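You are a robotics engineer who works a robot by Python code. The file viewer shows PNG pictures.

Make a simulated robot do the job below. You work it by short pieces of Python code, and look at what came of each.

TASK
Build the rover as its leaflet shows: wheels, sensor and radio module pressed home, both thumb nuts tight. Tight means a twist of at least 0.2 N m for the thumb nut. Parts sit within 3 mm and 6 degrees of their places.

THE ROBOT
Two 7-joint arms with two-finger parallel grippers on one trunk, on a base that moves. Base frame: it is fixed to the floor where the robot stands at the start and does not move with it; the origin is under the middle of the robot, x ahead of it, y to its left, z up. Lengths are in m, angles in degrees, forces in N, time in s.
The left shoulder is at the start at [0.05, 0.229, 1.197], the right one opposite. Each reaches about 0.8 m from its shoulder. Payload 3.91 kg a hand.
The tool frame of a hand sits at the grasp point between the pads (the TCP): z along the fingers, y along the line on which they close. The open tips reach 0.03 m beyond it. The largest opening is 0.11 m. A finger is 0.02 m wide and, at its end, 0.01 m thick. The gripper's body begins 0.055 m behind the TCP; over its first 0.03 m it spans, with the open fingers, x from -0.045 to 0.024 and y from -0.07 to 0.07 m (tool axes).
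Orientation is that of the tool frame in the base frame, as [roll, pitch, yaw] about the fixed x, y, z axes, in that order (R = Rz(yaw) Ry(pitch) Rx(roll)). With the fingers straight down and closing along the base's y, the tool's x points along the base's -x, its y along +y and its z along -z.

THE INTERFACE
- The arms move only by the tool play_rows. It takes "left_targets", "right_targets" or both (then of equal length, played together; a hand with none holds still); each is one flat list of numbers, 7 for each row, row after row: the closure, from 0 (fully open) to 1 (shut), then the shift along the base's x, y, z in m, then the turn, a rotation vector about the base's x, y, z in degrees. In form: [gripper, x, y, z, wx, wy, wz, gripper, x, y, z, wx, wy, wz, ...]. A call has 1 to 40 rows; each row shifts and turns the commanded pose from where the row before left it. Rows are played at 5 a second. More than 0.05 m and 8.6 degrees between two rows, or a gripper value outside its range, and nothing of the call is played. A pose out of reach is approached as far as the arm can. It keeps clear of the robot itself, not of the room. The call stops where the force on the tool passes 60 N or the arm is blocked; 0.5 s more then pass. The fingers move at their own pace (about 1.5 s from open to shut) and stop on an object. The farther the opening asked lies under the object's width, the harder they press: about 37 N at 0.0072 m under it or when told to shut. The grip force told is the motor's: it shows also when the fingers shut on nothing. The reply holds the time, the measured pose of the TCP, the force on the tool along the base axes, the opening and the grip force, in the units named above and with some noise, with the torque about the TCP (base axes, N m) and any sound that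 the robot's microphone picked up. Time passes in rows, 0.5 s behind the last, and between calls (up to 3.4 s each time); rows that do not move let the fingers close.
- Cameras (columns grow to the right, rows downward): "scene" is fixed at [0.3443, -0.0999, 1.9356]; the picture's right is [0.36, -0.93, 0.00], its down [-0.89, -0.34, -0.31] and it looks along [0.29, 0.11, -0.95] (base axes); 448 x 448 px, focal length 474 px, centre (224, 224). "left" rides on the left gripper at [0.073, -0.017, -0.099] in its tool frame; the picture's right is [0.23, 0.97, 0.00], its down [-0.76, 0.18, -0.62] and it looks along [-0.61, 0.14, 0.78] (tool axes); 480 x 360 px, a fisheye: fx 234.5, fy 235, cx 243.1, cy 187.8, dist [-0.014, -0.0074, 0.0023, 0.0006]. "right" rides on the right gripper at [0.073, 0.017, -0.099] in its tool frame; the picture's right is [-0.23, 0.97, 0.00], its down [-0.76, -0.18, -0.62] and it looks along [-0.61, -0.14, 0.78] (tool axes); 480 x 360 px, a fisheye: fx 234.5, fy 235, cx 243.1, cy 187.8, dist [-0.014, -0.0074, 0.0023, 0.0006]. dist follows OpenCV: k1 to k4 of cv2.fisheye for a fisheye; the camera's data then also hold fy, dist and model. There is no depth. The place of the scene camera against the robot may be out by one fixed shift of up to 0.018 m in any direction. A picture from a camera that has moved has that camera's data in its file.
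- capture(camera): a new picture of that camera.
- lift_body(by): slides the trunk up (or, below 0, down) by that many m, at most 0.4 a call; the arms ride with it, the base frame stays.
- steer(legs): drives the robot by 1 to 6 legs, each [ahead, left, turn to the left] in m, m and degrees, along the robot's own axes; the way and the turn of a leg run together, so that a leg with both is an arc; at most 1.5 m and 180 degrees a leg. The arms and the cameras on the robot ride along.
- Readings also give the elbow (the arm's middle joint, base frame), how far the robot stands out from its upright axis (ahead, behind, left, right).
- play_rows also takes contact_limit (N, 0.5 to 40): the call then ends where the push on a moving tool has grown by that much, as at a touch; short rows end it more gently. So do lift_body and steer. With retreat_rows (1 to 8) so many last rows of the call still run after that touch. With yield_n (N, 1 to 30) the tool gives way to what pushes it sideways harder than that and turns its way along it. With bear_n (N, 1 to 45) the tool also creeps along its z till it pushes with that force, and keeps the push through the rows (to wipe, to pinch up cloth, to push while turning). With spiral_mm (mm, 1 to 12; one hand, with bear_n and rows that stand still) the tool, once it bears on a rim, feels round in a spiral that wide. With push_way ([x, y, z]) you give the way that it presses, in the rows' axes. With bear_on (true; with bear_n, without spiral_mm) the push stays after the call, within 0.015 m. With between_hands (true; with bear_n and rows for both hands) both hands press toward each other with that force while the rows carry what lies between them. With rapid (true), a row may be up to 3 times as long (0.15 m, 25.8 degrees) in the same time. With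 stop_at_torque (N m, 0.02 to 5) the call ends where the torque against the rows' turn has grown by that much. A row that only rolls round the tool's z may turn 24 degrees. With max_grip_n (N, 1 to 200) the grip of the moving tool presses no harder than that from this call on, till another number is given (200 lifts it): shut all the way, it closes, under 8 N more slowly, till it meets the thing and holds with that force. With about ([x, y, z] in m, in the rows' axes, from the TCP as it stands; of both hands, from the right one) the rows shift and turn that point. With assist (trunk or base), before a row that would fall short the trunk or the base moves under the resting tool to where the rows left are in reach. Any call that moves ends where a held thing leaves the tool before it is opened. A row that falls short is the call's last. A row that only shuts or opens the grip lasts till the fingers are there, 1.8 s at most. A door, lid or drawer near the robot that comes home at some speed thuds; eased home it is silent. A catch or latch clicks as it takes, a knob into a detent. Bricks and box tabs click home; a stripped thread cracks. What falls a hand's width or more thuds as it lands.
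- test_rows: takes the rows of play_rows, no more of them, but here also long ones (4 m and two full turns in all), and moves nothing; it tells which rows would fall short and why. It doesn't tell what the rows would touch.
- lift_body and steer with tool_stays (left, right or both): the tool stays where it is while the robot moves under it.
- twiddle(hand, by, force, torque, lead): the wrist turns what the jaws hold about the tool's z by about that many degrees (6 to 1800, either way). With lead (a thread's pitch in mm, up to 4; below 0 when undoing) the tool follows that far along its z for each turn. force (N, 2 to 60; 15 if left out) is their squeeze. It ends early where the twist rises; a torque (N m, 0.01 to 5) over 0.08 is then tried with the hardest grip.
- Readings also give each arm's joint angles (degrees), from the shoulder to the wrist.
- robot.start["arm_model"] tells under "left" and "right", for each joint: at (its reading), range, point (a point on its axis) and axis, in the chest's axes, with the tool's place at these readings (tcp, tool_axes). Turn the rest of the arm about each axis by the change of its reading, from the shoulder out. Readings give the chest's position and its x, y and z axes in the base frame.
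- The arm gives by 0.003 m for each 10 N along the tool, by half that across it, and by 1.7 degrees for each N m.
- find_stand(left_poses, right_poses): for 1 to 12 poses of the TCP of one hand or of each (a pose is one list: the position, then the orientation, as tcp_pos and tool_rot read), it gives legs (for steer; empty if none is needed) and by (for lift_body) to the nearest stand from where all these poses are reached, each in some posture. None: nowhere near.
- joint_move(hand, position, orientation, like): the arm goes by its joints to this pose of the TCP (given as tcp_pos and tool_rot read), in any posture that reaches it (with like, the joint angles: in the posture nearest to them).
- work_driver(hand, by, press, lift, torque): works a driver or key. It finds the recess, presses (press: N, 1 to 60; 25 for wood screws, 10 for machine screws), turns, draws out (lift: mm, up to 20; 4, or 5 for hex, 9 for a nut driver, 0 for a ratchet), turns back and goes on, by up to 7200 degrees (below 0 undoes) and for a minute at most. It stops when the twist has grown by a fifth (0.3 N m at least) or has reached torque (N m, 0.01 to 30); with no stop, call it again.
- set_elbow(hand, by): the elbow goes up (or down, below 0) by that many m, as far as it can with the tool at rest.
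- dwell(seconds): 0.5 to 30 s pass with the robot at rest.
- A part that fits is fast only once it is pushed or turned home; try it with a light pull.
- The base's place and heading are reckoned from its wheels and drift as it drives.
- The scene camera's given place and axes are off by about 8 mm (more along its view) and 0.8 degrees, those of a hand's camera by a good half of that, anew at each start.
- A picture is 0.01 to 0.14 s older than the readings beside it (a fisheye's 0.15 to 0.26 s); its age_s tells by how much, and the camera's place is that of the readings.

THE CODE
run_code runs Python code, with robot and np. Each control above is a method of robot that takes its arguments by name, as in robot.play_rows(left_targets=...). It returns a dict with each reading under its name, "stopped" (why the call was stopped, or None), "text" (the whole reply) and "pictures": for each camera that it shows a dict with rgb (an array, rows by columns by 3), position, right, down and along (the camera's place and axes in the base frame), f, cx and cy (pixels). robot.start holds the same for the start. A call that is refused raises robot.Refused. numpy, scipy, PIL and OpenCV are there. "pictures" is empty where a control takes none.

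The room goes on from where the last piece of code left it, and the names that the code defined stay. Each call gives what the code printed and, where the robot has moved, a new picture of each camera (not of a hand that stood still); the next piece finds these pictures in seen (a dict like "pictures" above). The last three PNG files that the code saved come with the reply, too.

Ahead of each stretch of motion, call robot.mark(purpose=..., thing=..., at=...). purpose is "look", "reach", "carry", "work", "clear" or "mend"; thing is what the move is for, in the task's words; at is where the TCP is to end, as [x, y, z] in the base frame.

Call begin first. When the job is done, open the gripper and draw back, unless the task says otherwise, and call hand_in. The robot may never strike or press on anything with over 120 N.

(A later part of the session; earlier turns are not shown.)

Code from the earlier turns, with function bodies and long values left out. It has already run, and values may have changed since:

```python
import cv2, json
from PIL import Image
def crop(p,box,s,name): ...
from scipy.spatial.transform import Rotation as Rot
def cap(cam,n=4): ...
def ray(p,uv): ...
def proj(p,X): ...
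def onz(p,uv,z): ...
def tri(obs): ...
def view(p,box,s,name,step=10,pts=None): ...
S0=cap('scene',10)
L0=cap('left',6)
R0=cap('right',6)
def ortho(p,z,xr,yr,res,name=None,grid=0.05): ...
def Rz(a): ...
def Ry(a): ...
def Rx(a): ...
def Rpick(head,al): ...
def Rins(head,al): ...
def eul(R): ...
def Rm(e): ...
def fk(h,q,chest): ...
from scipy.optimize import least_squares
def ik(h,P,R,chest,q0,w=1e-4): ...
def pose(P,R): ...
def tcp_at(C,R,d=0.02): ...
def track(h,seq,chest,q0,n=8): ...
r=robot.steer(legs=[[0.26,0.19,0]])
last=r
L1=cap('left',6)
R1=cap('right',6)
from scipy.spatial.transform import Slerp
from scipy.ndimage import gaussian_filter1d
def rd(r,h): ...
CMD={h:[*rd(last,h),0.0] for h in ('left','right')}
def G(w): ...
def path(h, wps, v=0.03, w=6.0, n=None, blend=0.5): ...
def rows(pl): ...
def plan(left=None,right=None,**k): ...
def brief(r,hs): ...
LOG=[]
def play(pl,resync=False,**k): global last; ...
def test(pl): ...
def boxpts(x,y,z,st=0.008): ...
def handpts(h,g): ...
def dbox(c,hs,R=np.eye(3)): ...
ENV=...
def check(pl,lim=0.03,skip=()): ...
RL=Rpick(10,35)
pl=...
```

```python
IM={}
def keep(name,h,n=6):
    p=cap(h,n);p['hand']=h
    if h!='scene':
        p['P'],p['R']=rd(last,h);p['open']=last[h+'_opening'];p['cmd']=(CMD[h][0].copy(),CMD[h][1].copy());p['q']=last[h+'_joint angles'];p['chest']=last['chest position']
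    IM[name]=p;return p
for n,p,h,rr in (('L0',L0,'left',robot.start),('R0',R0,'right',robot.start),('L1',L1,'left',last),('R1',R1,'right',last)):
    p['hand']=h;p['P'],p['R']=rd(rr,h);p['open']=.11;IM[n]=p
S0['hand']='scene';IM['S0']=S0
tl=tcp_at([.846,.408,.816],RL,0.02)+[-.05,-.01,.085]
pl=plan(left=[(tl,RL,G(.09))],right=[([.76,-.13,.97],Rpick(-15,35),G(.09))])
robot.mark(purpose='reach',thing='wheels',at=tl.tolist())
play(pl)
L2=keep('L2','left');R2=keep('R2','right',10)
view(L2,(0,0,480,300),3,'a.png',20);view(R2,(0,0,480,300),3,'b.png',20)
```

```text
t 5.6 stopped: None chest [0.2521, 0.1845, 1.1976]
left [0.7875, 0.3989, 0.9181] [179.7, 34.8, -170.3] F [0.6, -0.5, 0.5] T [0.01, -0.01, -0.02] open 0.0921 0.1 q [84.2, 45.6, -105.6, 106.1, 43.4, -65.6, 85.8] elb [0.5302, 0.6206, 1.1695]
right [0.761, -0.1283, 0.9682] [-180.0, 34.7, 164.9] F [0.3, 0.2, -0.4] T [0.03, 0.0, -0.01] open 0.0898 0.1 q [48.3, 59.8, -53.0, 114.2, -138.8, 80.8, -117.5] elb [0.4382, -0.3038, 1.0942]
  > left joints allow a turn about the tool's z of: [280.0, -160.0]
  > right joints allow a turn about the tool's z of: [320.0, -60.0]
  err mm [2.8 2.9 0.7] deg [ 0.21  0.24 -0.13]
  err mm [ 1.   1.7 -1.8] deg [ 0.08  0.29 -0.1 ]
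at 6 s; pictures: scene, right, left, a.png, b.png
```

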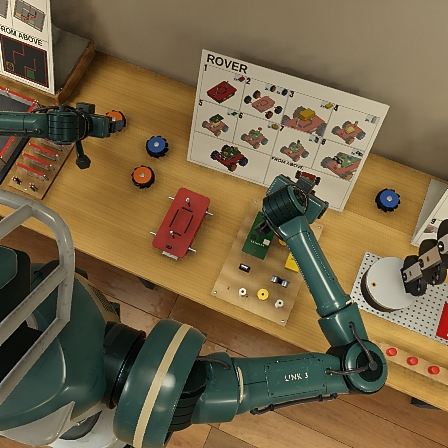

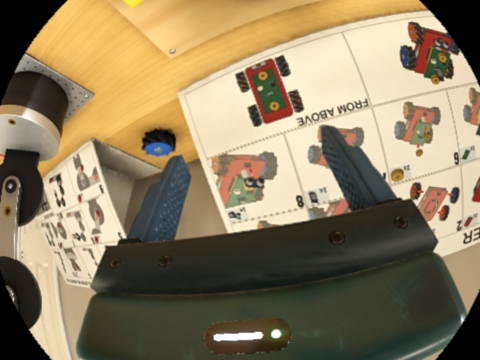

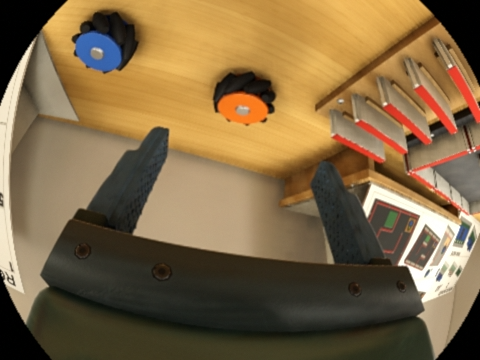

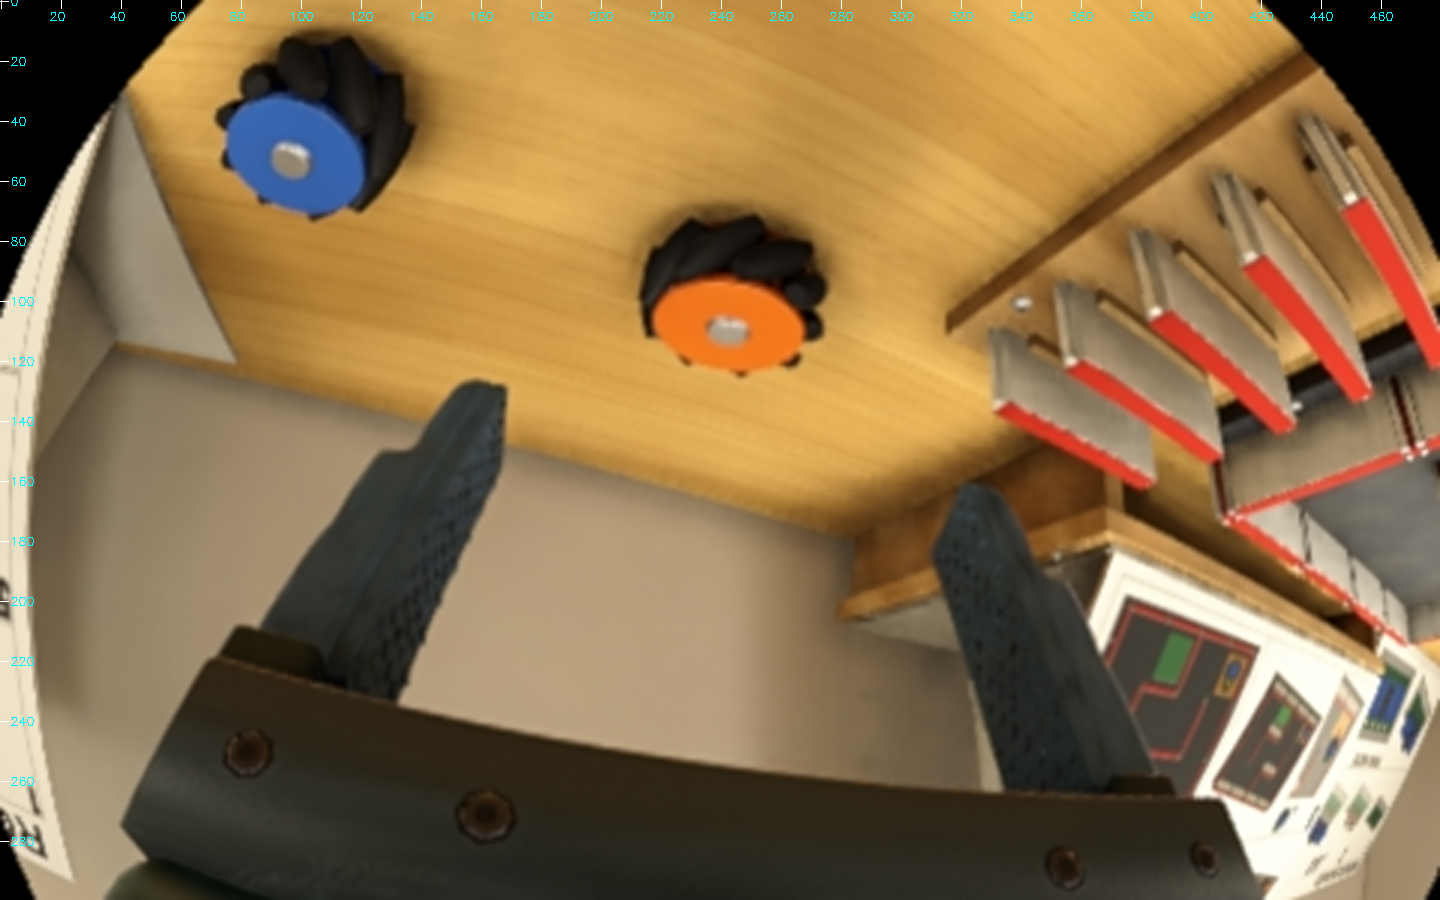

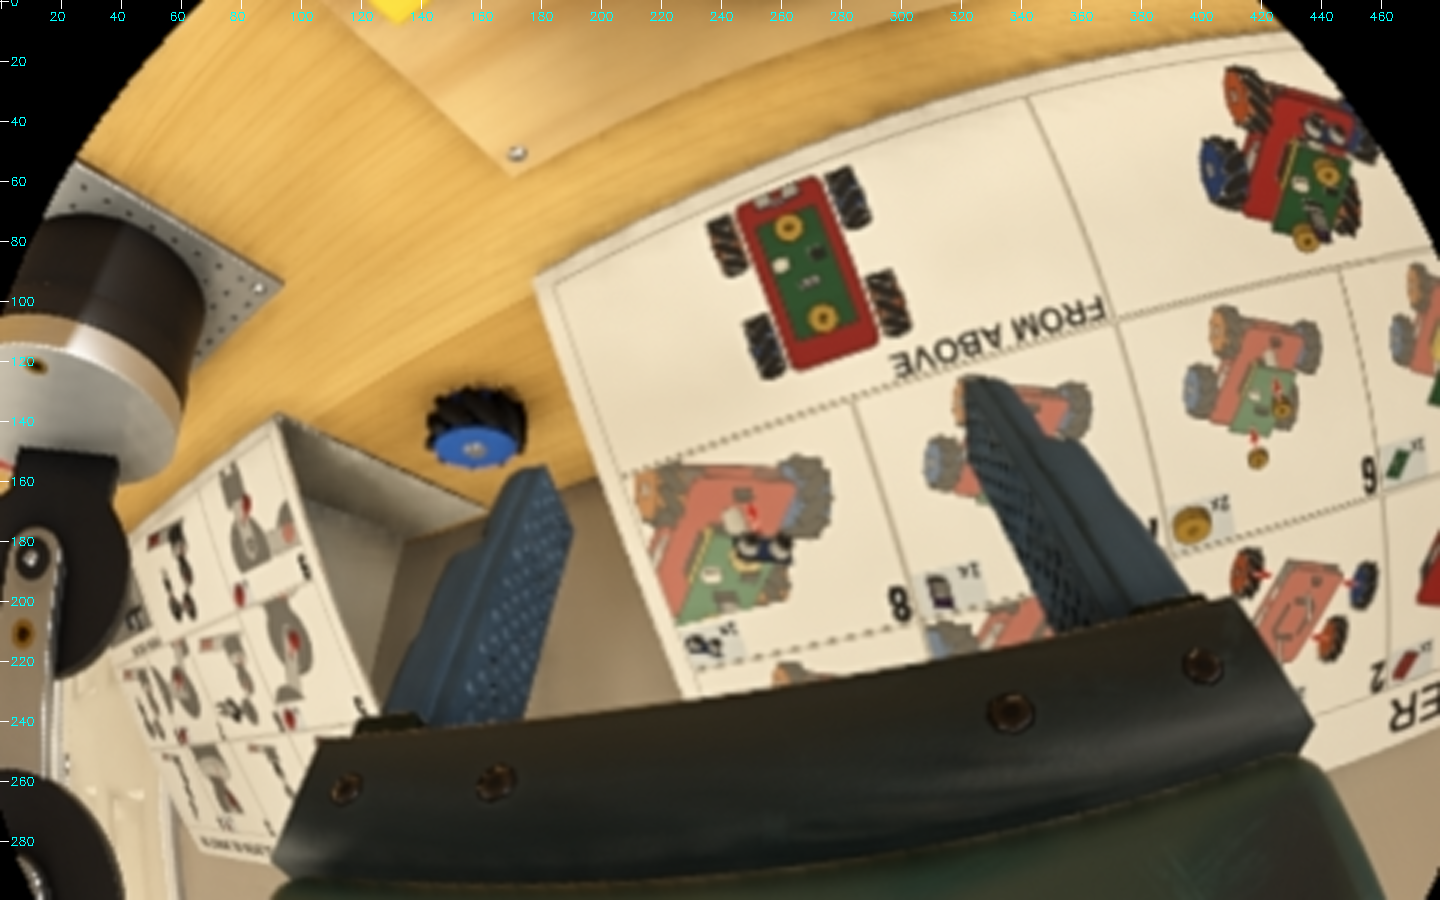

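```python
def vcam(p,X,half,name=None,size=600,up=(0,0,1),pts=None):
    X=np.array(X,float);a=X-p['position'];D=np.linalg.norm(a);a/=D
    r=np.cross(a,up);r/=np.linalg.norm(r);d=np.cross(a,r)
    g=np.linspace(-half,half,size);U,V=np.meshgrid(g,g)
    uv=proj(p,X+U[...,None]*r+V[...,None]*d).astype(np.float32)
    c=cv2.remap(p['rgb'].astype(np.float32),uv[...,0],uv[...,1],cv2.INTER_LANCZOS4).clip(0,255).astype(np.uint8)
    if pts is not None:
        for Q in np.reshape(pts,(-1,3)):
            w=Q-p['position'];w=w/(w@a)*D
            cv2.circle(c,(int(round((w@r/half+1)/2*(size-1))),int(round((w@d/half+1)/2*(size-1)))),1,(0,255,0),-1)
    if name: Image.fromarray(c).save(name)
    return c
def atpx(p,uv,d): o,w=ray(p,uv);return o+w*d
Image.fromarray(np.vstack([np.hstack([vcam(R2,atpx(R2,(268,91),.24),.045),vcam(R2,atpx(R2,(430,52),.24),.04)]),np.hstack([vcam(R2,atpx(R2,(243,185),.24),.045),vcam(R2,atpx(R2,(433,200),.24),.035)])])).save('a.png')
for h,p in (('left',L2),('right',R2)):
    P,R=rd(last,h);print(h,R.T@(p['position']-P),fk(h,last[h+'_joint angles'],np.array(last['chest position']))[0]-P)
print(last['chest axes'])
```

```text
left [ 0.0759 -0.0177 -0.101 ] [-0.0006 -0.0023  0.0006]
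right [ 0.0715  0.0184 -0.1003] [-0.001  -0.0011  0.0015]
[[1.0, 0.0035, 0.0001], [-0.0035, 1.0, 0.0], [-0.0001, 0.0, 1.0]]
at 6 s; pictures: a.png
```

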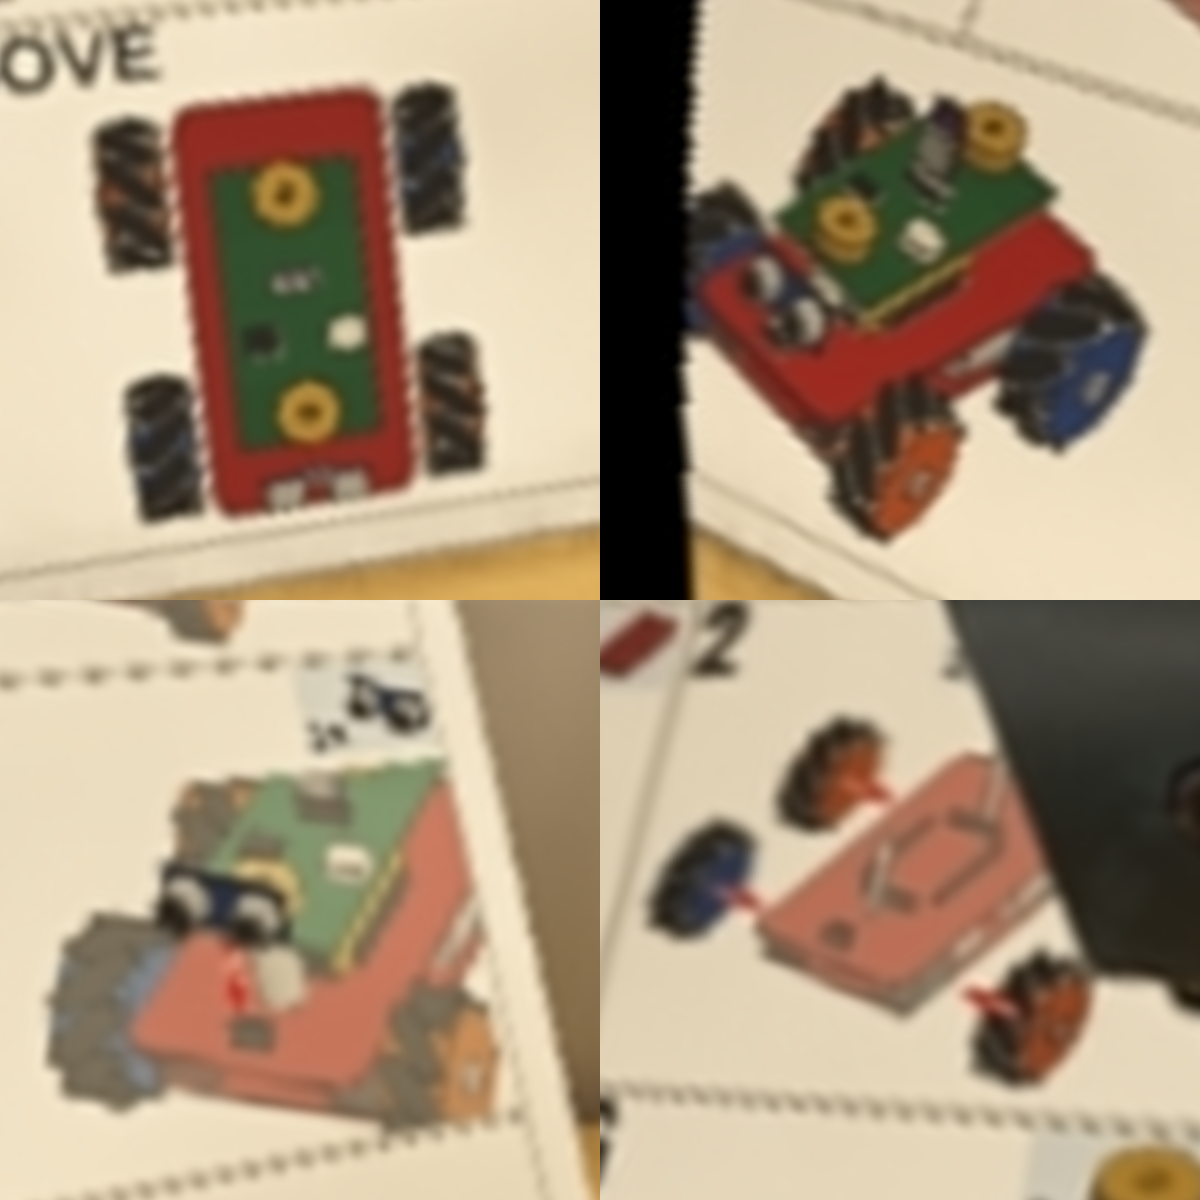

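```python
def camnom(h):
    s=1 if h=='left' else -1
    M=np.array([[s*.2282,.9736,0],[-.7612,s*.1784,-.6235],[-.607,s*.1423,.7818]]).T
    return np.array([.0732,-s*.0172,-.0992]),Rot.from_matrix(M).as_matrix()
def fuse(p):
    t,M=camnom(p['hand']);Rc=Rot.from_matrix(np.stack([p['right'],p['down'],p['along']],1)@M.T).as_matrix()
    Rs=[Rc,p['R']];R=Rot.from_matrix(Rs).mean().as_matrix()
    Ps=[p['position']-R@t,p['P']]
    return np.mean(Ps,0),R
CAL={'left':np.zeros(6),'right':np.zeros(6),'scene':np.zeros(6),'odo':np.zeros(3)};DP={}
def rv(v): return Rot.from_rotvec(v).as_matrix()
def tcpof(n,cal=None,dp=None):
    cal=cal or CAL;dp=DP if dp is None else dp;p=IM[n]
    if 'fz' not in p: p['fz']=fuse(p)
    P,R=p['fz'];d=dp.get(n,np.zeros(6));P=P+d[:3];R=rv(d[3:])@R
    if n in('L0','R0'): o=cal['odo'];Q=rv([0,0,o[2]]);P=Q@P+[o[0],o[1],0];R=Q@R
    return P,R
def C(n,cal=None,dp=None,tool=False):
    cal=cal or CAL;p=IM[n];h=p['hand'];c=cal[h];q=dict(p)
    if h=='scene':
        pos=p['position']+c[:3];M=rv(c[3:])@np.stack([p['right'],p['down'],p['along']],1)
    else:
        P,R=(np.zeros(3),np.eye(3)) if tool else tcpof(n,cal,dp)
        t,M=CN[h];pos=P+R@(t+c[:3]);M=R@rv(c[3:])@M
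    q['position']=pos;q['right'],q['down'],q['along']=M.T;return q
CN={h:camnom(h) for h in('left','right')}
OB={}
def add(n,sig=0.35,**k):
    for f,uv in k.items(): OB.setdefault(f,{})[n]=(np.array(uv[:2],float),uv[2] if len(uv)>2 else sig)
add('R1',aNR=(405.2,109.3,.6),aFR=(398.9,156.4,.6),stand=(419.1,92.3),sock=(435.2,103.2,.5),studN=(446.3,124.7,.6),studF=(435.8,165.9,.6),o1=(455.1,156.2),b1=(446.4,184.8),o2=(470.8,184.8),
 sNR=(264,76.4),sNL=(361.5,69.1),sFR=(279.4,195.5),spR=(283.1,97.75),spL=(336.9,86.9),n1=(308,95.75),n2=(311.6,167.4),hF=(338.2,177.5),dot=(190.2,186.1),pFL=(216.2,195.6))
add('L1',sNL=(82.1,26.3),sFL=(80.4,134),sFR=(34.5,125.5),spL=(52.25,39.5),n1=(43.5,46.25),n2=(45,104.75),hN=(59.6,84.75),hF=(61.5,120.4),sock=(124.8,54.4,.5),studN=(111.3,74.4,.6),studF=(109.9,124.2,.6),
 aNL=(159,67.3,.6),aFL=(152,118.8,.6),aNR=(101.3,61.1,.6),aFR=(99.3,109.9,.6),o1=(197,139.8),b1=(192,177.2),o2=(250,198.2),b2=(13.8,160.8,.6),lBR=(31,142.5,.8),lBL=(157.8,162.7,.8))
add('S0',sFL=(254.8,201.2),sFR=(319,226.8),sNL=(214.7,291.8),sNR=(282,320.8),spL=(242.2,291),spR=(279.3,302.3),n1=(262.4,293.5),n2=(283.75,239.7),hN=(253.8,250.5),hF=(267.2,219),sock=(168.2,246.3),studN=(170.8,231.3,.6),studF=(187,198.8,.6),
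 aNL=(150,231.8,.6),aNR=(195.5,251,.6),aFL=(168.3,196.5,.6),aFR=(212.5,214,.6),o1=(141.9,174.4),b1=(155.9,143.7),o2=(113,118.3),b2=(388.8,197.8),dot=(373.5,284),pFL=(367.5,254.7),lBR=(341.5,211.5,.8),lBL=(186.5,160,.8))
add('L0',aNL=(235.8,199.6,.6),aNR=(183.3,188.6,.6),aFL=(225.3,227.8,.6),aFR=(179.7,218.3,.6),sock=(210.3,192.6,.6),sNR=(90.1,135),sNL=(156,147.8),sFL=(153.3,223),spR=(92.9,154.6),o1=(256.5,237),studN=(206.8,214.5,.7),stand=(213.8,176.7),dot=(43.3,185.8),lBL=(220.5,245.5,.8))
add('R0',sNL=(422.5,172.9),stand=(451.3,179),sock=(461.3,191.6,.6))
add('L2',o2=(242.1,110.3,.5),b1=(96.3,53.4,.5))
add('R2',sFR=(172,50.7),b2=(158.3,149.6,.5),dot=(11.6,121.8,.5),pFL=(86,95.7),lBR=(177.3,92,.8))
PT={}
def BA(verbose=True):
    fs=[f for f in OB if len(OB[f])>1];ims=sorted({n for f in fs for n in OB[f] if IM[n]['hand']!='scene'})
    for f in fs:
        if f not in PT: PT[f]=tri([(C(n),uv) for n,(uv,s) in OB[f].items()])[0]
    al=sorted({n for f in fs for n in OB[f]});idx={n:[i for i,f in enumerate(fs) if n in OB[f]] for n in al}
    UV={n:np.array([OB[fs[i]][n][0] for i in idx[n]]) for n in al};SG={n:np.array([OB[fs[i]][n][1] for i in idx[n]]) for n in al}
    d=np.radians
    pri=np.r_[[.003]*3,[d(.4)]*3,[.003]*3,[d(.4)]*3,[.02]*3,[d(1)]*3,.015,.015,d(1),np.tile([.0006]*3+[d(.07)]*3,len(ims))]
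    def un(x):
        y=x[:len(pri)]*pri
        return {'left':y[:6],'right':y[6:12],'scene':y[12:18],'odo':y[18:21]},{n:y[21+6*i:27+6*i] for i,n in enumerate(ims)},x[len(pri):].reshape(-1,3)/1e3
    def f(x):
        cal,dp,X=un(x);o=[x[:len(pri)]]
        for n in al:
            e=((proj(C(n,cal,dp),X[idx[n]])-UV[n])/SG[n][:,None]).ravel();o.append(e/(1+(e/2.5)**2)**.25)
        for g in EXTRA: o.append(g(cal,dp))
        return np.concatenate(o)
    x0=np.r_[np.r_[CAL['left'],CAL['right'],CAL['scene'],CAL['odo'],np.concatenate([DP.get(n,np.zeros(6)) for n in ims])]/pri,np.concatenate([PT[k] for k in fs])*1e3]
    s=least_squares(f,x0,max_nfev=15);cal,dp,X=un(s.x);CAL.update(cal);DP.update(dp)
    sd=np.sqrt(np.diag(np.linalg.inv(s.jac.T@s.jac)))
    for i,k in enumerate(fs):
        PT[k]=X[i]
        if verbose is True or (verbose and k in verbose): print(k,X[i],np.round(sd[len(pri)+3*i:][:3],1),{n:round(float(np.linalg.norm(proj(C(n),X[i])-uv)),1) for n,(uv,_) in OB[k].items()})
    for j,h in enumerate(('left','right','scene')): print(h,np.round(CAL[h][:3]*1e3,1),np.round(np.degrees(CAL[h][3:]),2),'sd',np.round(sd[6*j:6*j+3]*pri[6*j:6*j+3]*1e3,1))
    print('odo',CAL['odo'],'cost',s.cost)
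EXTRA=[]
BA()
view(L2,(200,60,290,135),10,'a.png');
def mont(items,name,half=16,s=10,cols=4):
    T=[]
    for it in items:
        p,uv=it[0],it[1];u,v=int(round(uv[0])),int(round(uv[1]));H,W=p['rgb'].shape[:2]
        u=min(max(u,half),W-half);v=min(max(v,half),H-half)
        view(p,(u-half,v-half,u+half,v+half),s,'/tmp/_t.bmp',5 if half<=20 else 10,pts=it[2] if len(it)>2 else [uv]);T.append(np.array(Image.open('/tmp/_t.bmp')))
    while len(T)%cols: T.append(T[0]*0)
    Image.fromarray(np.vstack([np.hstack(T[i:i+cols]) for i in range(0,len(T),cols)])).save(name)
it=[]
for n in('L1','L2','R1','R2'):
    c=C(n,tool=True);o=.055 if n[1]=='1' else .045
    for k in(-1,1):
        q=proj(c,[[x,k*(o+t),z] for x in(-.01,.01) for t in(0,.01) for z in(.03,.02,.01)]);it.append((c,q.mean(0),q))
mont(it,'b.png',22,8)
```

```text
aNR [0.5886 0.0653 0.841 ] [2.1 2.2 2.9] {'R1': 0.2, 'L1': 0.5, 'S0': 0.3, 'L0': 0.6}
aFR [0.6892 0.0625 0.8422] [2.1 2.2 2.9] {'R1': 0.5, 'L1': 0.5, 'S0': 0.3, 'L0': 0.2}
stand [0.5693 0.1279 0.8051] [2.2 2.4 2.9] {'R1': 0.1, 'L0': 0.0, 'R0': 0.1}
sock [0.5705 0.1259 0.8609] [2.  2.2 2.6] {'R1': 0.2, 'L1': 0.2, 'S0': 0.1, 'L0': 0.1, 'R0': 0.3}
studN [0.5959 0.1249 0.9019] [2.  2.3 2.6] {'R1': 0.6, 'L1': 0.6, 'S0': 0.4, 'L0': 0.6}
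studF [0.6839 0.1217 0.9017] [2.1 2.3 2.6] {'R1': 0.6, 'L1': 0.6, 'S0': 0.2}
o1 [0.7279 0.2727 0.8288] [2.2 2.3 2.7] {'R1': 0.1, 'L1': 0.2, 'S0': 0.3, 'L0': 0.3}
b1 [0.8209 0.2743 0.8292] [2.2 2.2 2.5] {'R1': 0.2, 'L1': 0.2, 'S0': 0.2, 'L2': 0.1}
o2 [0.8499 0.4128 0.8291] [2.9 2.7 2.7] {'R1': 0.0, 'L1': 0.1, 'S0': 0.2, 'L2': 0.1}
sNR [ 0.5125 -0.1835  0.8079] [2.2 2.2 3.4] {'R1': 0.0, 'S0': 0.0, 'L0': 0.0}
sNL [ 0.5195 -0.0115  0.8066] [2.1 2.2 2.8] {'R1': 0.2, 'L1': 0.1, 'S0': 0.3, 'L0': 0.2, 'R0': 0.2}
sFR [ 0.7669 -0.1936  0.8046] [2.  2.3 3.2] {'R1': 0.3, 'L1': 0.2, 'S0': 0.1, 'R2': 0.2}
spR [ 0.5455 -0.162   0.8369] [2.1 2.1 3.2] {'R1': 0.1, 'S0': 0.1, 'L0': 0.0}
spL [ 0.5396 -0.0724  0.8356] [2.1 2.1 2.9] {'R1': 0.1, 'L1': 0.1, 'S0': 0.2}
n1 [ 0.5545 -0.1183  0.8181] [2.1 2.1 3.1] {'R1': 0.1, 'L1': 0.1, 'S0': 0.2}
n2 [ 0.6985 -0.1226  0.8183] [2.  2.1 3. ] {'R1': 0.1, 'L1': 0.2, 'S0': 0.1}
hF [ 0.734  -0.0667  0.8205] [2.  2.1 2.9] {'R1': 0.1, 'L1': 0.2, 'S0': 0.2}
dot [ 0.6568 -0.3461  0.8674] [1.9 2.5 3. ] {'R1': 0.2, 'S0': 0.2, 'L0': 0.0, 'R2': 0.1}
pFL [ 0.7429 -0.3285  0.7997] [1.9 2.6 3.5] {'R1': 0.4, 'S0': 0.4, 'R2': 0.2}
sFL [ 0.7727 -0.0204  0.8063] [2.1 2.1 3. ] {'L1': 0.3, 'S0': 0.1, 'L0': 0.3}
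hN [ 0.6459 -0.0634  0.82  ] [2.1 2.2 3.2] {'L1': 0.1, 'S0': 0.2}
aNL [0.5917 0.1856 0.8438] [2.2 2.3 3.3] {'L1': 0.1, 'S0': 0.1, 'L0': 0.1}
aFL [0.6924 0.1811 0.8429] [2.4 2.3 3.4] {'L1': 0.3, 'S0': 0.0, 'L0': 0.4}
b2 [ 0.8961 -0.3324  0.8241] [2.3 2.9 3.6] {'L1': 1.2, 'S0': 0.1, 'R2': 0.2}
lBR [ 0.8286 -0.2349  0.7998] [3.  3.1 4.4] {'L1': 0.1, 'S0': 0.0, 'R2': 0.1}
lBL [0.8163 0.1876 0.8073] [3.5 2.5 4.5] {'L1': 0.4, 'S0': 0.1, 'L0': 0.5}
left [-2.9  2.3  3.2] [-0.39 -0.33 -0.5 ] sd [1.9 2.4 1.9]
right [ 2.2 -3.  -4.5] [-0.1  -0.01 -0.4 ] sd [1.9 2.3 1.8]
scene [ -9.8 -14.3  -0.4] [ 0.48 -0.31  0.13] sd [6.6 5.9 4.4]
odo [-0.0075 -0.0077 -0.0013] cost 21.48842214864289
at 6 s; pictures: a.png, b.png
```

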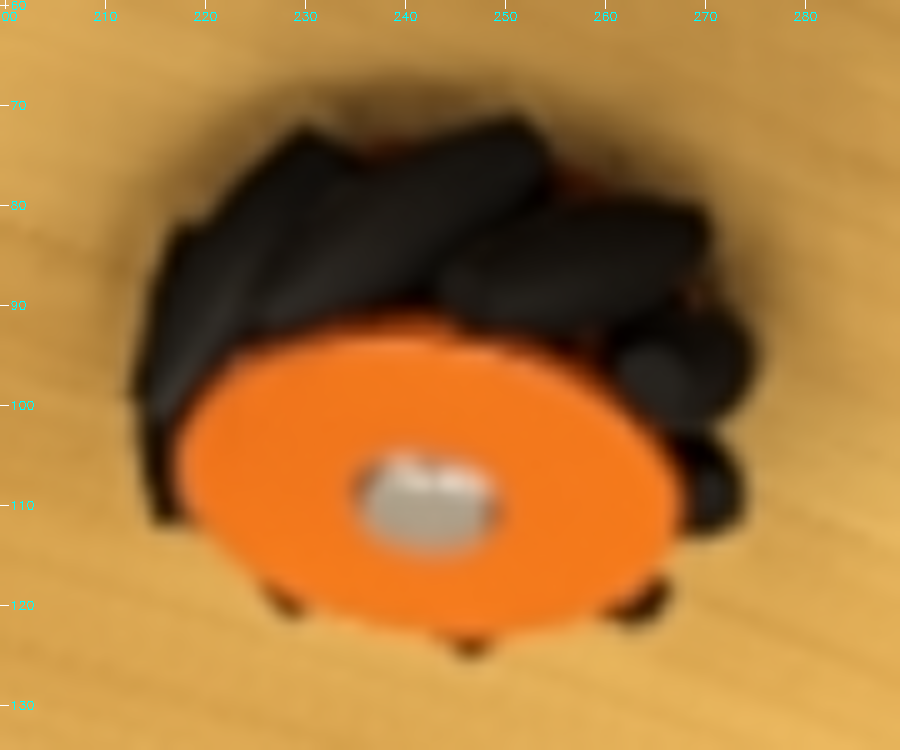

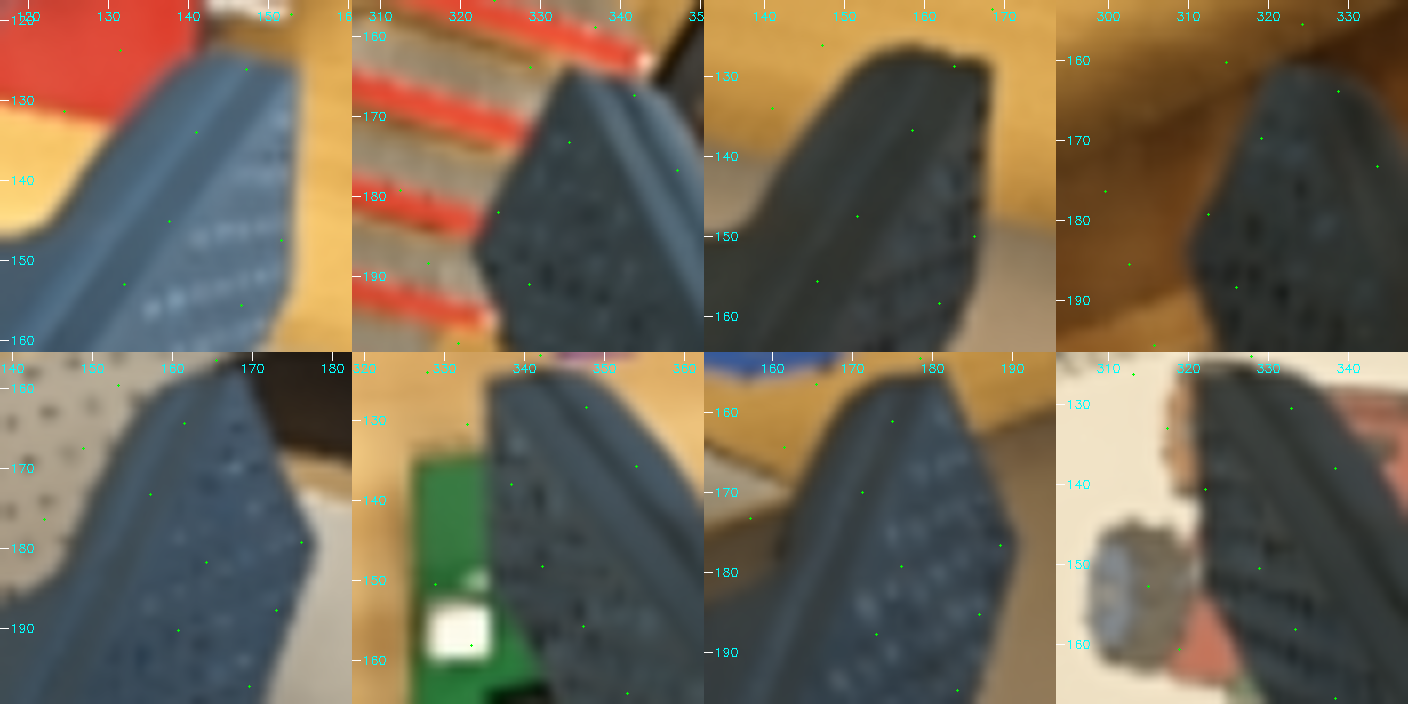

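```python
FING={'L1':(.11,[(153.7,125.7),(152.8,154.5),(333.3,163.5),(321.3,186.3)]),'L2':(.0906,[(168.5,127.8),(166.5,157),(320,160.3),(310,184)]),
'R1':(.11,[(168,157.2),(178.3,179.8),(335.3,125),(335.3,151)]),'R2':(.09,[(181.5,154.5),(191,177),(320.7,125.5),(321.7,153.5)])}
def fres(cal,g):
    o=[]
    for i,(n,(w,uv)) in enumerate(FING.items()):
        c=C(n,cal,tool=True);w=w+g[3+i]
        o.append(((proj(c,[[x*g[0],k*(w/2+g[1]),g[2]] for k in(-1,1) for x in(1,-1)])-uv)/[.5,.9]).ravel())
    return np.r_[np.concatenate(o),(g-G0)/GS]
G0=np.array([.009,0,.0295,0,0,0,0]);GS=np.array([.001,.0005,.0007,.0002,.001,.0002,.001])
def fextra(cal,dp):
    global GF
    r0=fres(cal,G0);dg=-JFI@r0;GF=G0+dg;return r0+JF@dg
JF=np.stack([(fres(CAL,G0+np.eye(7)[i]*1e-5)-fres(CAL,G0))/1e-5 for i in range(7)],1);JFI=np.linalg.pinv(JF)
EXTRA=[fextra];BA();print(np.round(fextra(CAL,DP),1),GF)
c=C('L2');o=PT['o2'];th=np.linspace(0,2*np.pi,40)
def circ(c,n,r,N=40):
    n=np.array(n,float);n/=np.linalg.norm(n);a=np.cross(n,[.3,.5,.81]);a/=np.linalg.norm(a);b=np.cross(n,a);th=np.linspace(0,2*np.pi,N,endpoint=False)
    return np.array(c)+r*(np.cos(th)[:,None]*a+np.sin(th)[:,None]*b)
Z=np.array([0,0,1.])
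for nm,box,f in(('o2',(200,60,290,135),'a.png'),('b1',(60,0,150,80),'b.png')):
    o=PT[nm];view(c,box,10,f,pts=proj(c,np.vstack([circ(o,Z,.005,12),circ(o-.002*Z,Z,.0225),circ(o-.026*Z,Z,.0225),circ(o-.014*Z,Z,.028,80)])))
```

```text
aNR [0.5896 0.0617 0.8378] [1.4 1.  1.8] {'R1': 0.2, 'L1': 0.5, 'S0': 0.3, 'L0': 0.6}
aFR [0.6902 0.0586 0.8393] [1.6 1.  1.9] {'R1': 0.5, 'L1': 0.5, 'S0': 0.3, 'L0': 0.2}
stand [0.5702 0.124  0.802 ] [1.5 1.1 1.9] {'R1': 0.1, 'L0': 0.0, 'R0': 0.1}
sock [0.5714 0.1224 0.8576] [1.2 0.9 1.6] {'R1': 0.3, 'L1': 0.2, 'S0': 0.1, 'L0': 0.2, 'R0': 0.3}
studN [0.5966 0.1214 0.8987] [1.3 1.  1.6] {'R1': 0.3, 'L1': 0.5, 'S0': 0.5, 'L0': 0.6}
studF [0.6847 0.118  0.8987] [1.5 1.  1.8] {'R1': 0.4, 'L1': 0.4, 'S0': 0.2}
o1 [0.7291 0.2684 0.8258] [1.6 0.8 1.8] {'R1': 0.1, 'L1': 0.2, 'S0': 0.3, 'L0': 0.3}
b1 [0.8233 0.2707 0.8248] [1.6 0.7 1.4] {'R1': 0.4, 'L1': 0.7, 'S0': 0.1, 'L2': 0.3}
o2 [0.8516 0.4082 0.8258] [2.3 1.  1.9] {'R1': 0.1, 'L1': 0.1, 'S0': 0.2, 'L2': 0.2}
sNR [ 0.5131 -0.1873  0.8045] [1.2 0.9 2.2] {'R1': 0.0, 'S0': 0.0, 'L0': 0.1}
sNL [ 0.5204 -0.0149  0.8033] [1.1 0.9 1.5] {'R1': 0.2, 'L1': 0.2, 'S0': 0.3, 'L0': 0.1, 'R0': 0.3}
sFR [ 0.7677 -0.1981  0.8022] [1.5 1.  2. ] {'R1': 0.3, 'L1': 0.2, 'S0': 0.1, 'R2': 0.2}
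spR [ 0.5461 -0.1658  0.8336] [1.2 0.8 2. ] {'R1': 0.0, 'S0': 0.0, 'L0': 0.0}
spL [ 0.5405 -0.0759  0.832 ] [1.1 0.8 1.7] {'R1': 0.1, 'L1': 0.1, 'S0': 0.3}
n1 [ 0.5554 -0.122   0.8145] [1.2 0.8 1.9] {'R1': 0.1, 'L1': 0.1, 'S0': 0.2}
n2 [ 0.6993 -0.1267  0.8155] [1.4 0.9 1.8] {'R1': 0.2, 'L1': 0.2, 'S0': 0.1}
hF [ 0.7349 -0.0709  0.8178] [1.5 0.9 1.7] {'R1': 0.1, 'L1': 0.2, 'S0': 0.2}
dot [ 0.6565 -0.35    0.8663] [1.2 1.1 1.4] {'R1': 0.2, 'S0': 0.2, 'L0': 0.2, 'R2': 0.2}
pFL [ 0.7429 -0.333   0.7983] [1.4 1.3 1.8] {'R1': 0.4, 'S0': 0.4, 'R2': 0.2}
sFL [ 0.7736 -0.0247  0.804 ] [1.7 1.  1.9] {'L1': 0.2, 'S0': 0.1, 'L0': 0.2}
hN [ 0.6468 -0.0673  0.8169] [1.4 1.1 2.1] {'L1': 0.1, 'S0': 0.2}
aNL [0.5928 0.1819 0.8404] [1.5 1.  2.5] {'L1': 0.1, 'S0': 0.1, 'L0': 0.1}
aFL [0.6934 0.1771 0.8399] [1.9 1.  2.6] {'L1': 0.3, 'S0': 0.1, 'L0': 0.4}
b2 [ 0.8964 -0.3372  0.8227] [2.  1.7 2.2] {'L1': 1.1, 'S0': 0.1, 'R2': 0.1}
lBR [ 0.8293 -0.2395  0.7979] [2.8 2.2 3.4] {'L1': 0.1, 'S0': 0.0, 'R2': 0.1}
lBL [0.8174 0.1831 0.805 ] [3.2 1.4 3.9] {'L1': 0.5, 'S0': 0.1, 'L0': 0.6}
left [-1.7 -0.9  9.3] [-0.2  -0.69 -0.37] sd [0.5 0.4 1. ]
right [ 1.7 -5.8 -3.2] [ 0.08  0.03 -0.29] sd [0.6 0.4 1.1]
scene [-11.9 -13.2  -2.9] [ 0.26 -0.44 -0.02] sd [6.3 5.  3.3]
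odo [-0.0076 -0.006  -0.0017] cost 38.859830255715664
[ 0.2  0.  -0.  -0.9 -0.5  0.1 -0.8  0.4  0.4  0.4  0.4 -0.9  1.6  0.1 -1.8  0.1 -0.   0.4  0.1  0.1 -0.3 -0.4  1.  -0.5 -0.6 -0.2  0.1  0.3 -0.7  1.5  0.4
 -0.7  0.7  1.7 -0.9  0.3  1.2 -0.2 -0.1] [ 0.0097  0.0008  0.0289  0.0001  0.0012 -0.     -0.0001]
at 6 s; pictures: a.png, b.png
```

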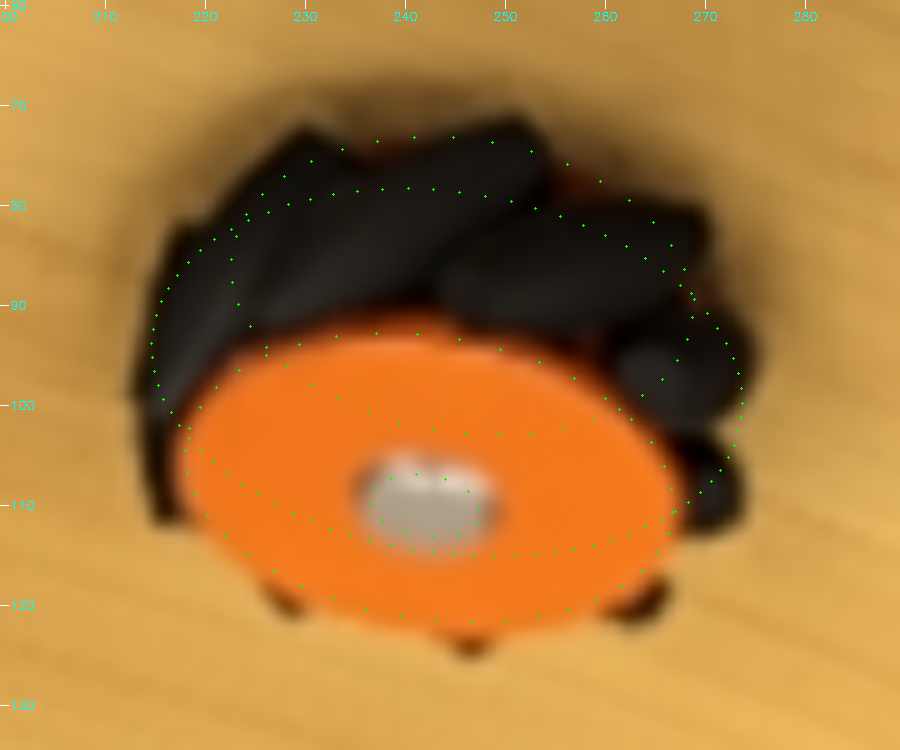

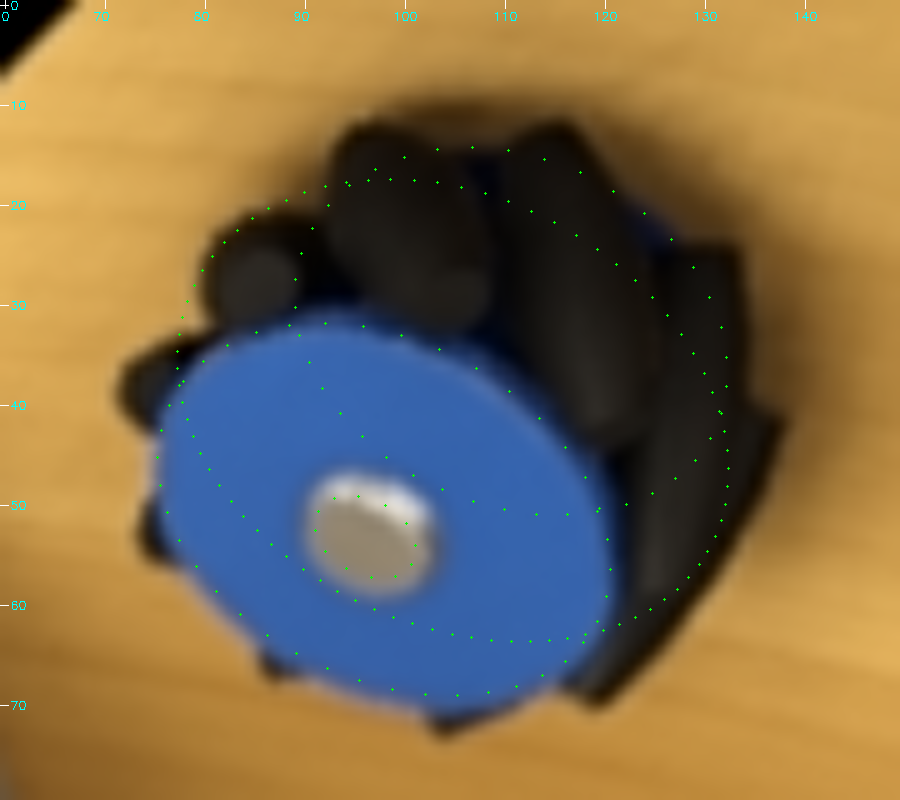

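```python
LEVEL=[['sNR','sNL','sFR','sFL'],['o1','b1','o2','b2'],['aNR','aFR','aNL','aFL'],['studN','studF'],['n1','n2'],['spL','spR'],['hN','hF']]
PEX=[]
def BA(verbose=True):
    fs=[f for f in OB if len(OB[f])>1];ims=sorted({n for f in fs for n in OB[f] if IM[n]['hand']!='scene'})
    for f in fs:
        if f not in PT: PT[f]=tri([(C(n),uv) for n,(uv,s) in OB[f].items()])[0]
    al=sorted({n for f in fs for n in OB[f]});idx={n:[i for i,f in enumerate(fs) if n in OB[f]] for n in al}
    UV={n:np.array([OB[fs[i]][n][0] for i in idx[n]]) for n in al};SG={n:np.array([OB[fs[i]][n][1] for i in idx[n]]) for n in al}
    d=np.radians;LV=[[fs.index(k) for k in g if k in fs] for g in LEVEL]
    pri=np.r_[[.005,.004,.007],[d(.45)]*3,[.005,.004,.007],[d(.45)]*3,[.02]*3,[d(1)]*3,.015,.015,d(1),np.concatenate([[IM[n].get('sp',.0007)]*3+[d(.08)]*3 for n in ims])]
    def un(x):
        y=x[:len(pri)]*pri
        return {'left':y[:6],'right':y[6:12],'scene':y[12:18],'odo':y[18:21]},{n:y[21+6*i:27+6*i] for i,n in enumerate(ims)},x[len(pri):].reshape(-1,3)/1e3
    def f(x):
        cal,dp,X=un(x);o=[x[:len(pri)]]
        for n in al:
            e=((proj(C(n,cal,dp),X[idx[n]])-UV[n])/SG[n][:,None]).ravel();o.append(e/(1+(e/2.5)**2)**.25)
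        for g in EXTRA: o.append(g(cal,dp))
        for g in LV:
            if len(g)>1: o.append((X[g,2]-X[g,2].mean())/.0002)
        for g in PEX: o.append(g(dict(zip(fs,X))))
        return np.concatenate(o)
    x0=np.r_[np.r_[CAL['left'],CAL['right'],CAL['scene'],CAL['odo'],np.concatenate([DP.get(n,np.zeros(6)) for n in ims])]/pri,np.concatenate([PT[k] for k in fs])*1e3]
    s=least_squares(f,x0,max_nfev=10);cal,dp,X=un(s.x);CAL.update(cal);DP.update(dp)
    sd=np.sqrt(np.diag(np.linalg.inv(s.jac.T@s.jac)))
    for i,k in enumerate(fs):
        PT[k]=X[i]
        if verbose is True or (verbose and k in verbose): print(k,X[i],np.round(sd[len(pri)+3*i:][:3],1),{n:round(float(np.linalg.norm(proj(C(n),X[i])-uv)),1) for n,(uv,_) in OB[k].items()})
    for j,h in enumerate(('left','right')): print(h,np.round(CAL[h][:3]*1e3,1),np.round(np.degrees(CAL[h][3:]),2),'sd',np.round(sd[6*j:6*j+3]*pri[6*j:6*j+3]*1e3,1))
    print('cost',s.cost)
BA()
ENV['table']=dbox([.77,0,.7775],[.28,1.5,.02]);ENV['leaflet']=dbox([.902,-.026,.931],[.004,.212,.152],Rz(1.3)@Ry(30))
print(onz(C('S0'),(410,243),.80),tri([(C('S0'),(410,243)),(C('R2'),(92,137))]),tri([(C('S0'),(404,275.5)),(C('R2'),(10,185))]))
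gl=tcp_at([*PT['o2'][:2],.8155],RL);RR=Rpick(-20,35);gr=tcp_at([*PT['b2'][:2],.8155],RR)
pl=plan(left=[(gl+[-.012,-.002,.035],RL,G(.082)),(gl,RL,G(.082),3)],right=[([.815,-.28,.945],RR,G(.082)),(gr+[-.015,.003,.05],RR,G(.082))])
check(pl,0.05);test(pl)
check(plan(right=[([.815,-.28,.945],RR,G(.082)),(gr+[-.015,.003,.05],RR,G(.082)),(gr,RR)]),0.05)
```

```text
aNR [0.5899 0.0613 0.8381] [1.3 1.  1.5] {'R1': 0.4, 'L1': 0.8, 'S0': 0.3, 'L0': 0.3}
aFR [0.6911 0.0583 0.8381] [1.5 1.  1.5] {'R1': 0.6, 'L1': 0.5, 'S0': 0.3, 'L0': 0.2}
stand [0.5711 0.1238 0.8009] [1.5 1.1 1.9] {'R1': 0.1, 'L0': 0.1, 'R0': 0.1}
sock [0.5722 0.1221 0.8567] [1.2 0.8 1.6] {'R1': 0.3, 'L1': 0.3, 'S0': 0.1, 'L0': 0.2, 'R0': 0.3}
studN [0.5973 0.1212 0.8978] [1.3 0.9 1.5] {'R1': 0.4, 'L1': 0.5, 'S0': 0.4, 'L0': 0.7}
studF [0.6855 0.1177 0.8978] [1.4 1.  1.5] {'R1': 0.5, 'L1': 0.4, 'S0': 0.2}
o1 [0.7302 0.2683 0.8241] [1.5 0.8 1.4] {'R1': 0.2, 'L1': 0.3, 'S0': 0.3, 'L0': 0.2}
b1 [0.824  0.2704 0.8241] [1.6 0.7 1.4] {'R1': 0.3, 'L1': 0.6, 'S0': 0.2, 'L2': 0.3}
o2 [0.8531 0.4085 0.8241] [1.9 0.9 1.4] {'R1': 0.1, 'L1': 0.0, 'S0': 0.2, 'L2': 0.3}
sNR [ 0.5141 -0.1878  0.8028] [1.1 0.9 1.5] {'R1': 0.1, 'S0': 0.0, 'L0': 0.2}
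sNL [ 0.5211 -0.0153  0.8027] [1.1 0.8 1.5] {'R1': 0.2, 'L1': 0.2, 'S0': 0.2, 'L0': 0.3, 'R0': 0.3}
sFR [ 0.768  -0.1983  0.8027] [1.5 0.9 1.5] {'R1': 0.3, 'L1': 0.1, 'S0': 0.1, 'R2': 0.2}
spR [ 0.5472 -0.1662  0.8321] [1.2 0.8 1.6] {'R1': 0.1, 'S0': 0.0, 'L0': 0.2}
spL [ 0.541  -0.0763  0.832 ] [1.1 0.8 1.6] {'R1': 0.1, 'L1': 0.2, 'S0': 0.2}
n1 [ 0.5558 -0.1224  0.8147] [1.2 0.8 1.7] {'R1': 0.1, 'L1': 0.2, 'S0': 0.2}
n2 [ 0.7002 -0.1271  0.8147] [1.5 0.9 1.7] {'R1': 0.2, 'L1': 0.2, 'S0': 0.1}
hF [ 0.7357 -0.0712  0.8171] [1.5 0.8 1.7] {'R1': 0.1, 'L1': 0.3, 'S0': 0.2}
dot [ 0.657  -0.3502  0.8663] [1.3 1.1 1.5] {'R1': 0.2, 'S0': 0.2, 'L0': 0.3, 'R2': 0.2}
pFL [ 0.7433 -0.3331  0.7986] [1.5 1.4 1.7] {'R1': 0.5, 'S0': 0.4, 'R2': 0.2}
sFL [ 0.7747 -0.0252  0.8028] [1.7 0.9 1.5] {'L1': 0.3, 'S0': 0.2, 'L0': 0.2}
hN [ 0.6473 -0.0675  0.8171] [1.4 1.  1.7] {'L1': 0.2, 'S0': 0.2}
aNL [0.594  0.1816 0.8381] [1.4 1.  1.5] {'L1': 0.2, 'S0': 0.1, 'L0': 0.3}
aFL [0.6946 0.1768 0.8381] [1.6 1.  1.5] {'L1': 0.3, 'S0': 0.2, 'L0': 0.5}
b2 [ 0.896  -0.3369  0.8241] [2.  1.6 1.4] {'L1': 1.1, 'S0': 0.2, 'R2': 0.1}
lBR [ 0.8297 -0.2398  0.7983] [2.8 2.2 3.4] {'L1': 0.1, 'S0': 0.0, 'R2': 0.1}
lBL [0.8184 0.1828 0.8037] [3.2 1.4 3.9] {'L1': 0.4, 'S0': 0.0, 'L0': 0.5}
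left [-2.1 -0.6 10. ] [-0.13 -0.67 -0.37] sd [0.5 0.4 1.1]
right [ 1.7 -5.7 -2.4] [ 0.17 -0.06 -0.29] sd [0.6 0.4 1.2]
cost 34.585900713435514
[ 0.8103 -0.4222  0.8   ] (array([ 0.8109, -0.423 ,  0.7973]), [array([-0. ,  0.2]), array([0.2, 0.1])]) (array([ 0.6807, -0.3945,  0.9226]), [array([-0.2,  0.6]), array([0.8, 0.6])])
left 11 rows; q [  75.   37. -107.   84.   40.  -52.   83.] e 0.0 elbow [0.5525 0.5829 1.1259] {'finger-rack': (0.0268, 11), 'finger-table': (0.0041, 11), 'body-rack': (0.0324, 11)}
right 11 rows; q [  52.   52.  -52.   59. -128.   51. -153.] e 0.0 elbow [ 0.4705 -0.2775  1.0799] {'finger-leaflet': (0.02, 8), 'finger-modelarm': (0.0443, 7), 'body-modelarm': (0.019, 8), 'forearm-modelarm': (0.0097, 11), 'wrist-modelarm': (0.0238, 11), 'finger-leaflet2': (0.0275, 11), 'body-leaflet': (0.0379, 11), 'body-leaflet2': (0.0309, 11), 'cam-modelbase': (0.0436, 11)}
every row is in reach
right 13 rows; q [  52.   43.  -53.   43. -126.   43. -160.] e 0.0 elbow [ 0.4959 -0.2464  1.0628] {'finger-leaflet': (0.0203, 8), 'finger-modelarm': (0.0439, 7), 'body-modelarm': (0.0194, 8), 'forearm-modelarm': (0.0107, 11), 'wrist-modelarm': (0.025, 11), 'finger-leaflet2': (0.0245, 13), 'body-leaflet2': (0.0279, 13), 'body-leaflet': (0.0187, 13), 'cam-modelbase': (0.0355, 11), 'finger-table': (0.0041, 13), 'wrist-modelbase': (0.0491, 13)}
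at 6 s; pictures: scene
```

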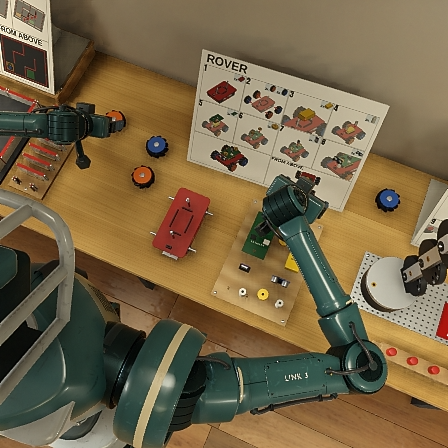

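```python
robot.mark(purpose='reach',thing='wheels',at=gl.tolist())
play(pl)
L3=keep('L3','left');R3=keep('R3','right')
for n,k,f in(('L3','o2','a.png'),('R3','b2','b.png')):
    c=C(n);o=PT[k];u,v=proj(c,o).astype(int);print(n,tcpof(n)[0]-IM[n]['cmd'][0],proj(c,o))
    view(c,(u-90,v-80,u+90,v+50),7,f,pts=proj(c,np.vstack([circ(o,Z,.005,12),circ(o-.002*Z,Z,.0235),circ(o-.027*Z,Z,.0235)])))
```

```text
t 8.4 stopped: None chest [0.2523, 0.1837, 1.1968]
left [0.844, 0.4082, 0.8307] [180.0, 34.8, -170.0] F [0.3, 0.0, -0.2] T [0.01, 0.01, 0.0] open 0.0822 0.1 q [75.4, 36.4, -107.1, 83.0, 41.1, -51.6, 82.3] elb [0.5524, 0.5871, 1.1266]
right [0.87, -0.3274, 0.8828] [179.9, 34.8, 159.9] F [0.4, 1.0, 1.0] T [0.01, 0.02, 0.01] open 0.0809 0.1 q [51.9, 52.0, -52.5, 59.4, -127.5, 51.7, -152.4] elb [0.4741, -0.2794, 1.0802]
  > left joints allow a turn about the tool's z of: [280.0, -170.0]
  > right joints allow a turn about the tool's z of: [350.0, -20.0]
  err mm [ 2.2  1.7 -1.2] deg [-0.03  0.2   0.  ]
  err mm [-0.3  2.5  0.9] deg [ 0.15  0.16 -0.04]
L3 [ 0.001   0.0017 -0.0013] [239.7549 181.2844]
R3 [0.0008 0.0027 0.001 ] [246.9607 116.6293]
at 8 s; pictures: scene, right, left, a.png, b.png
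```

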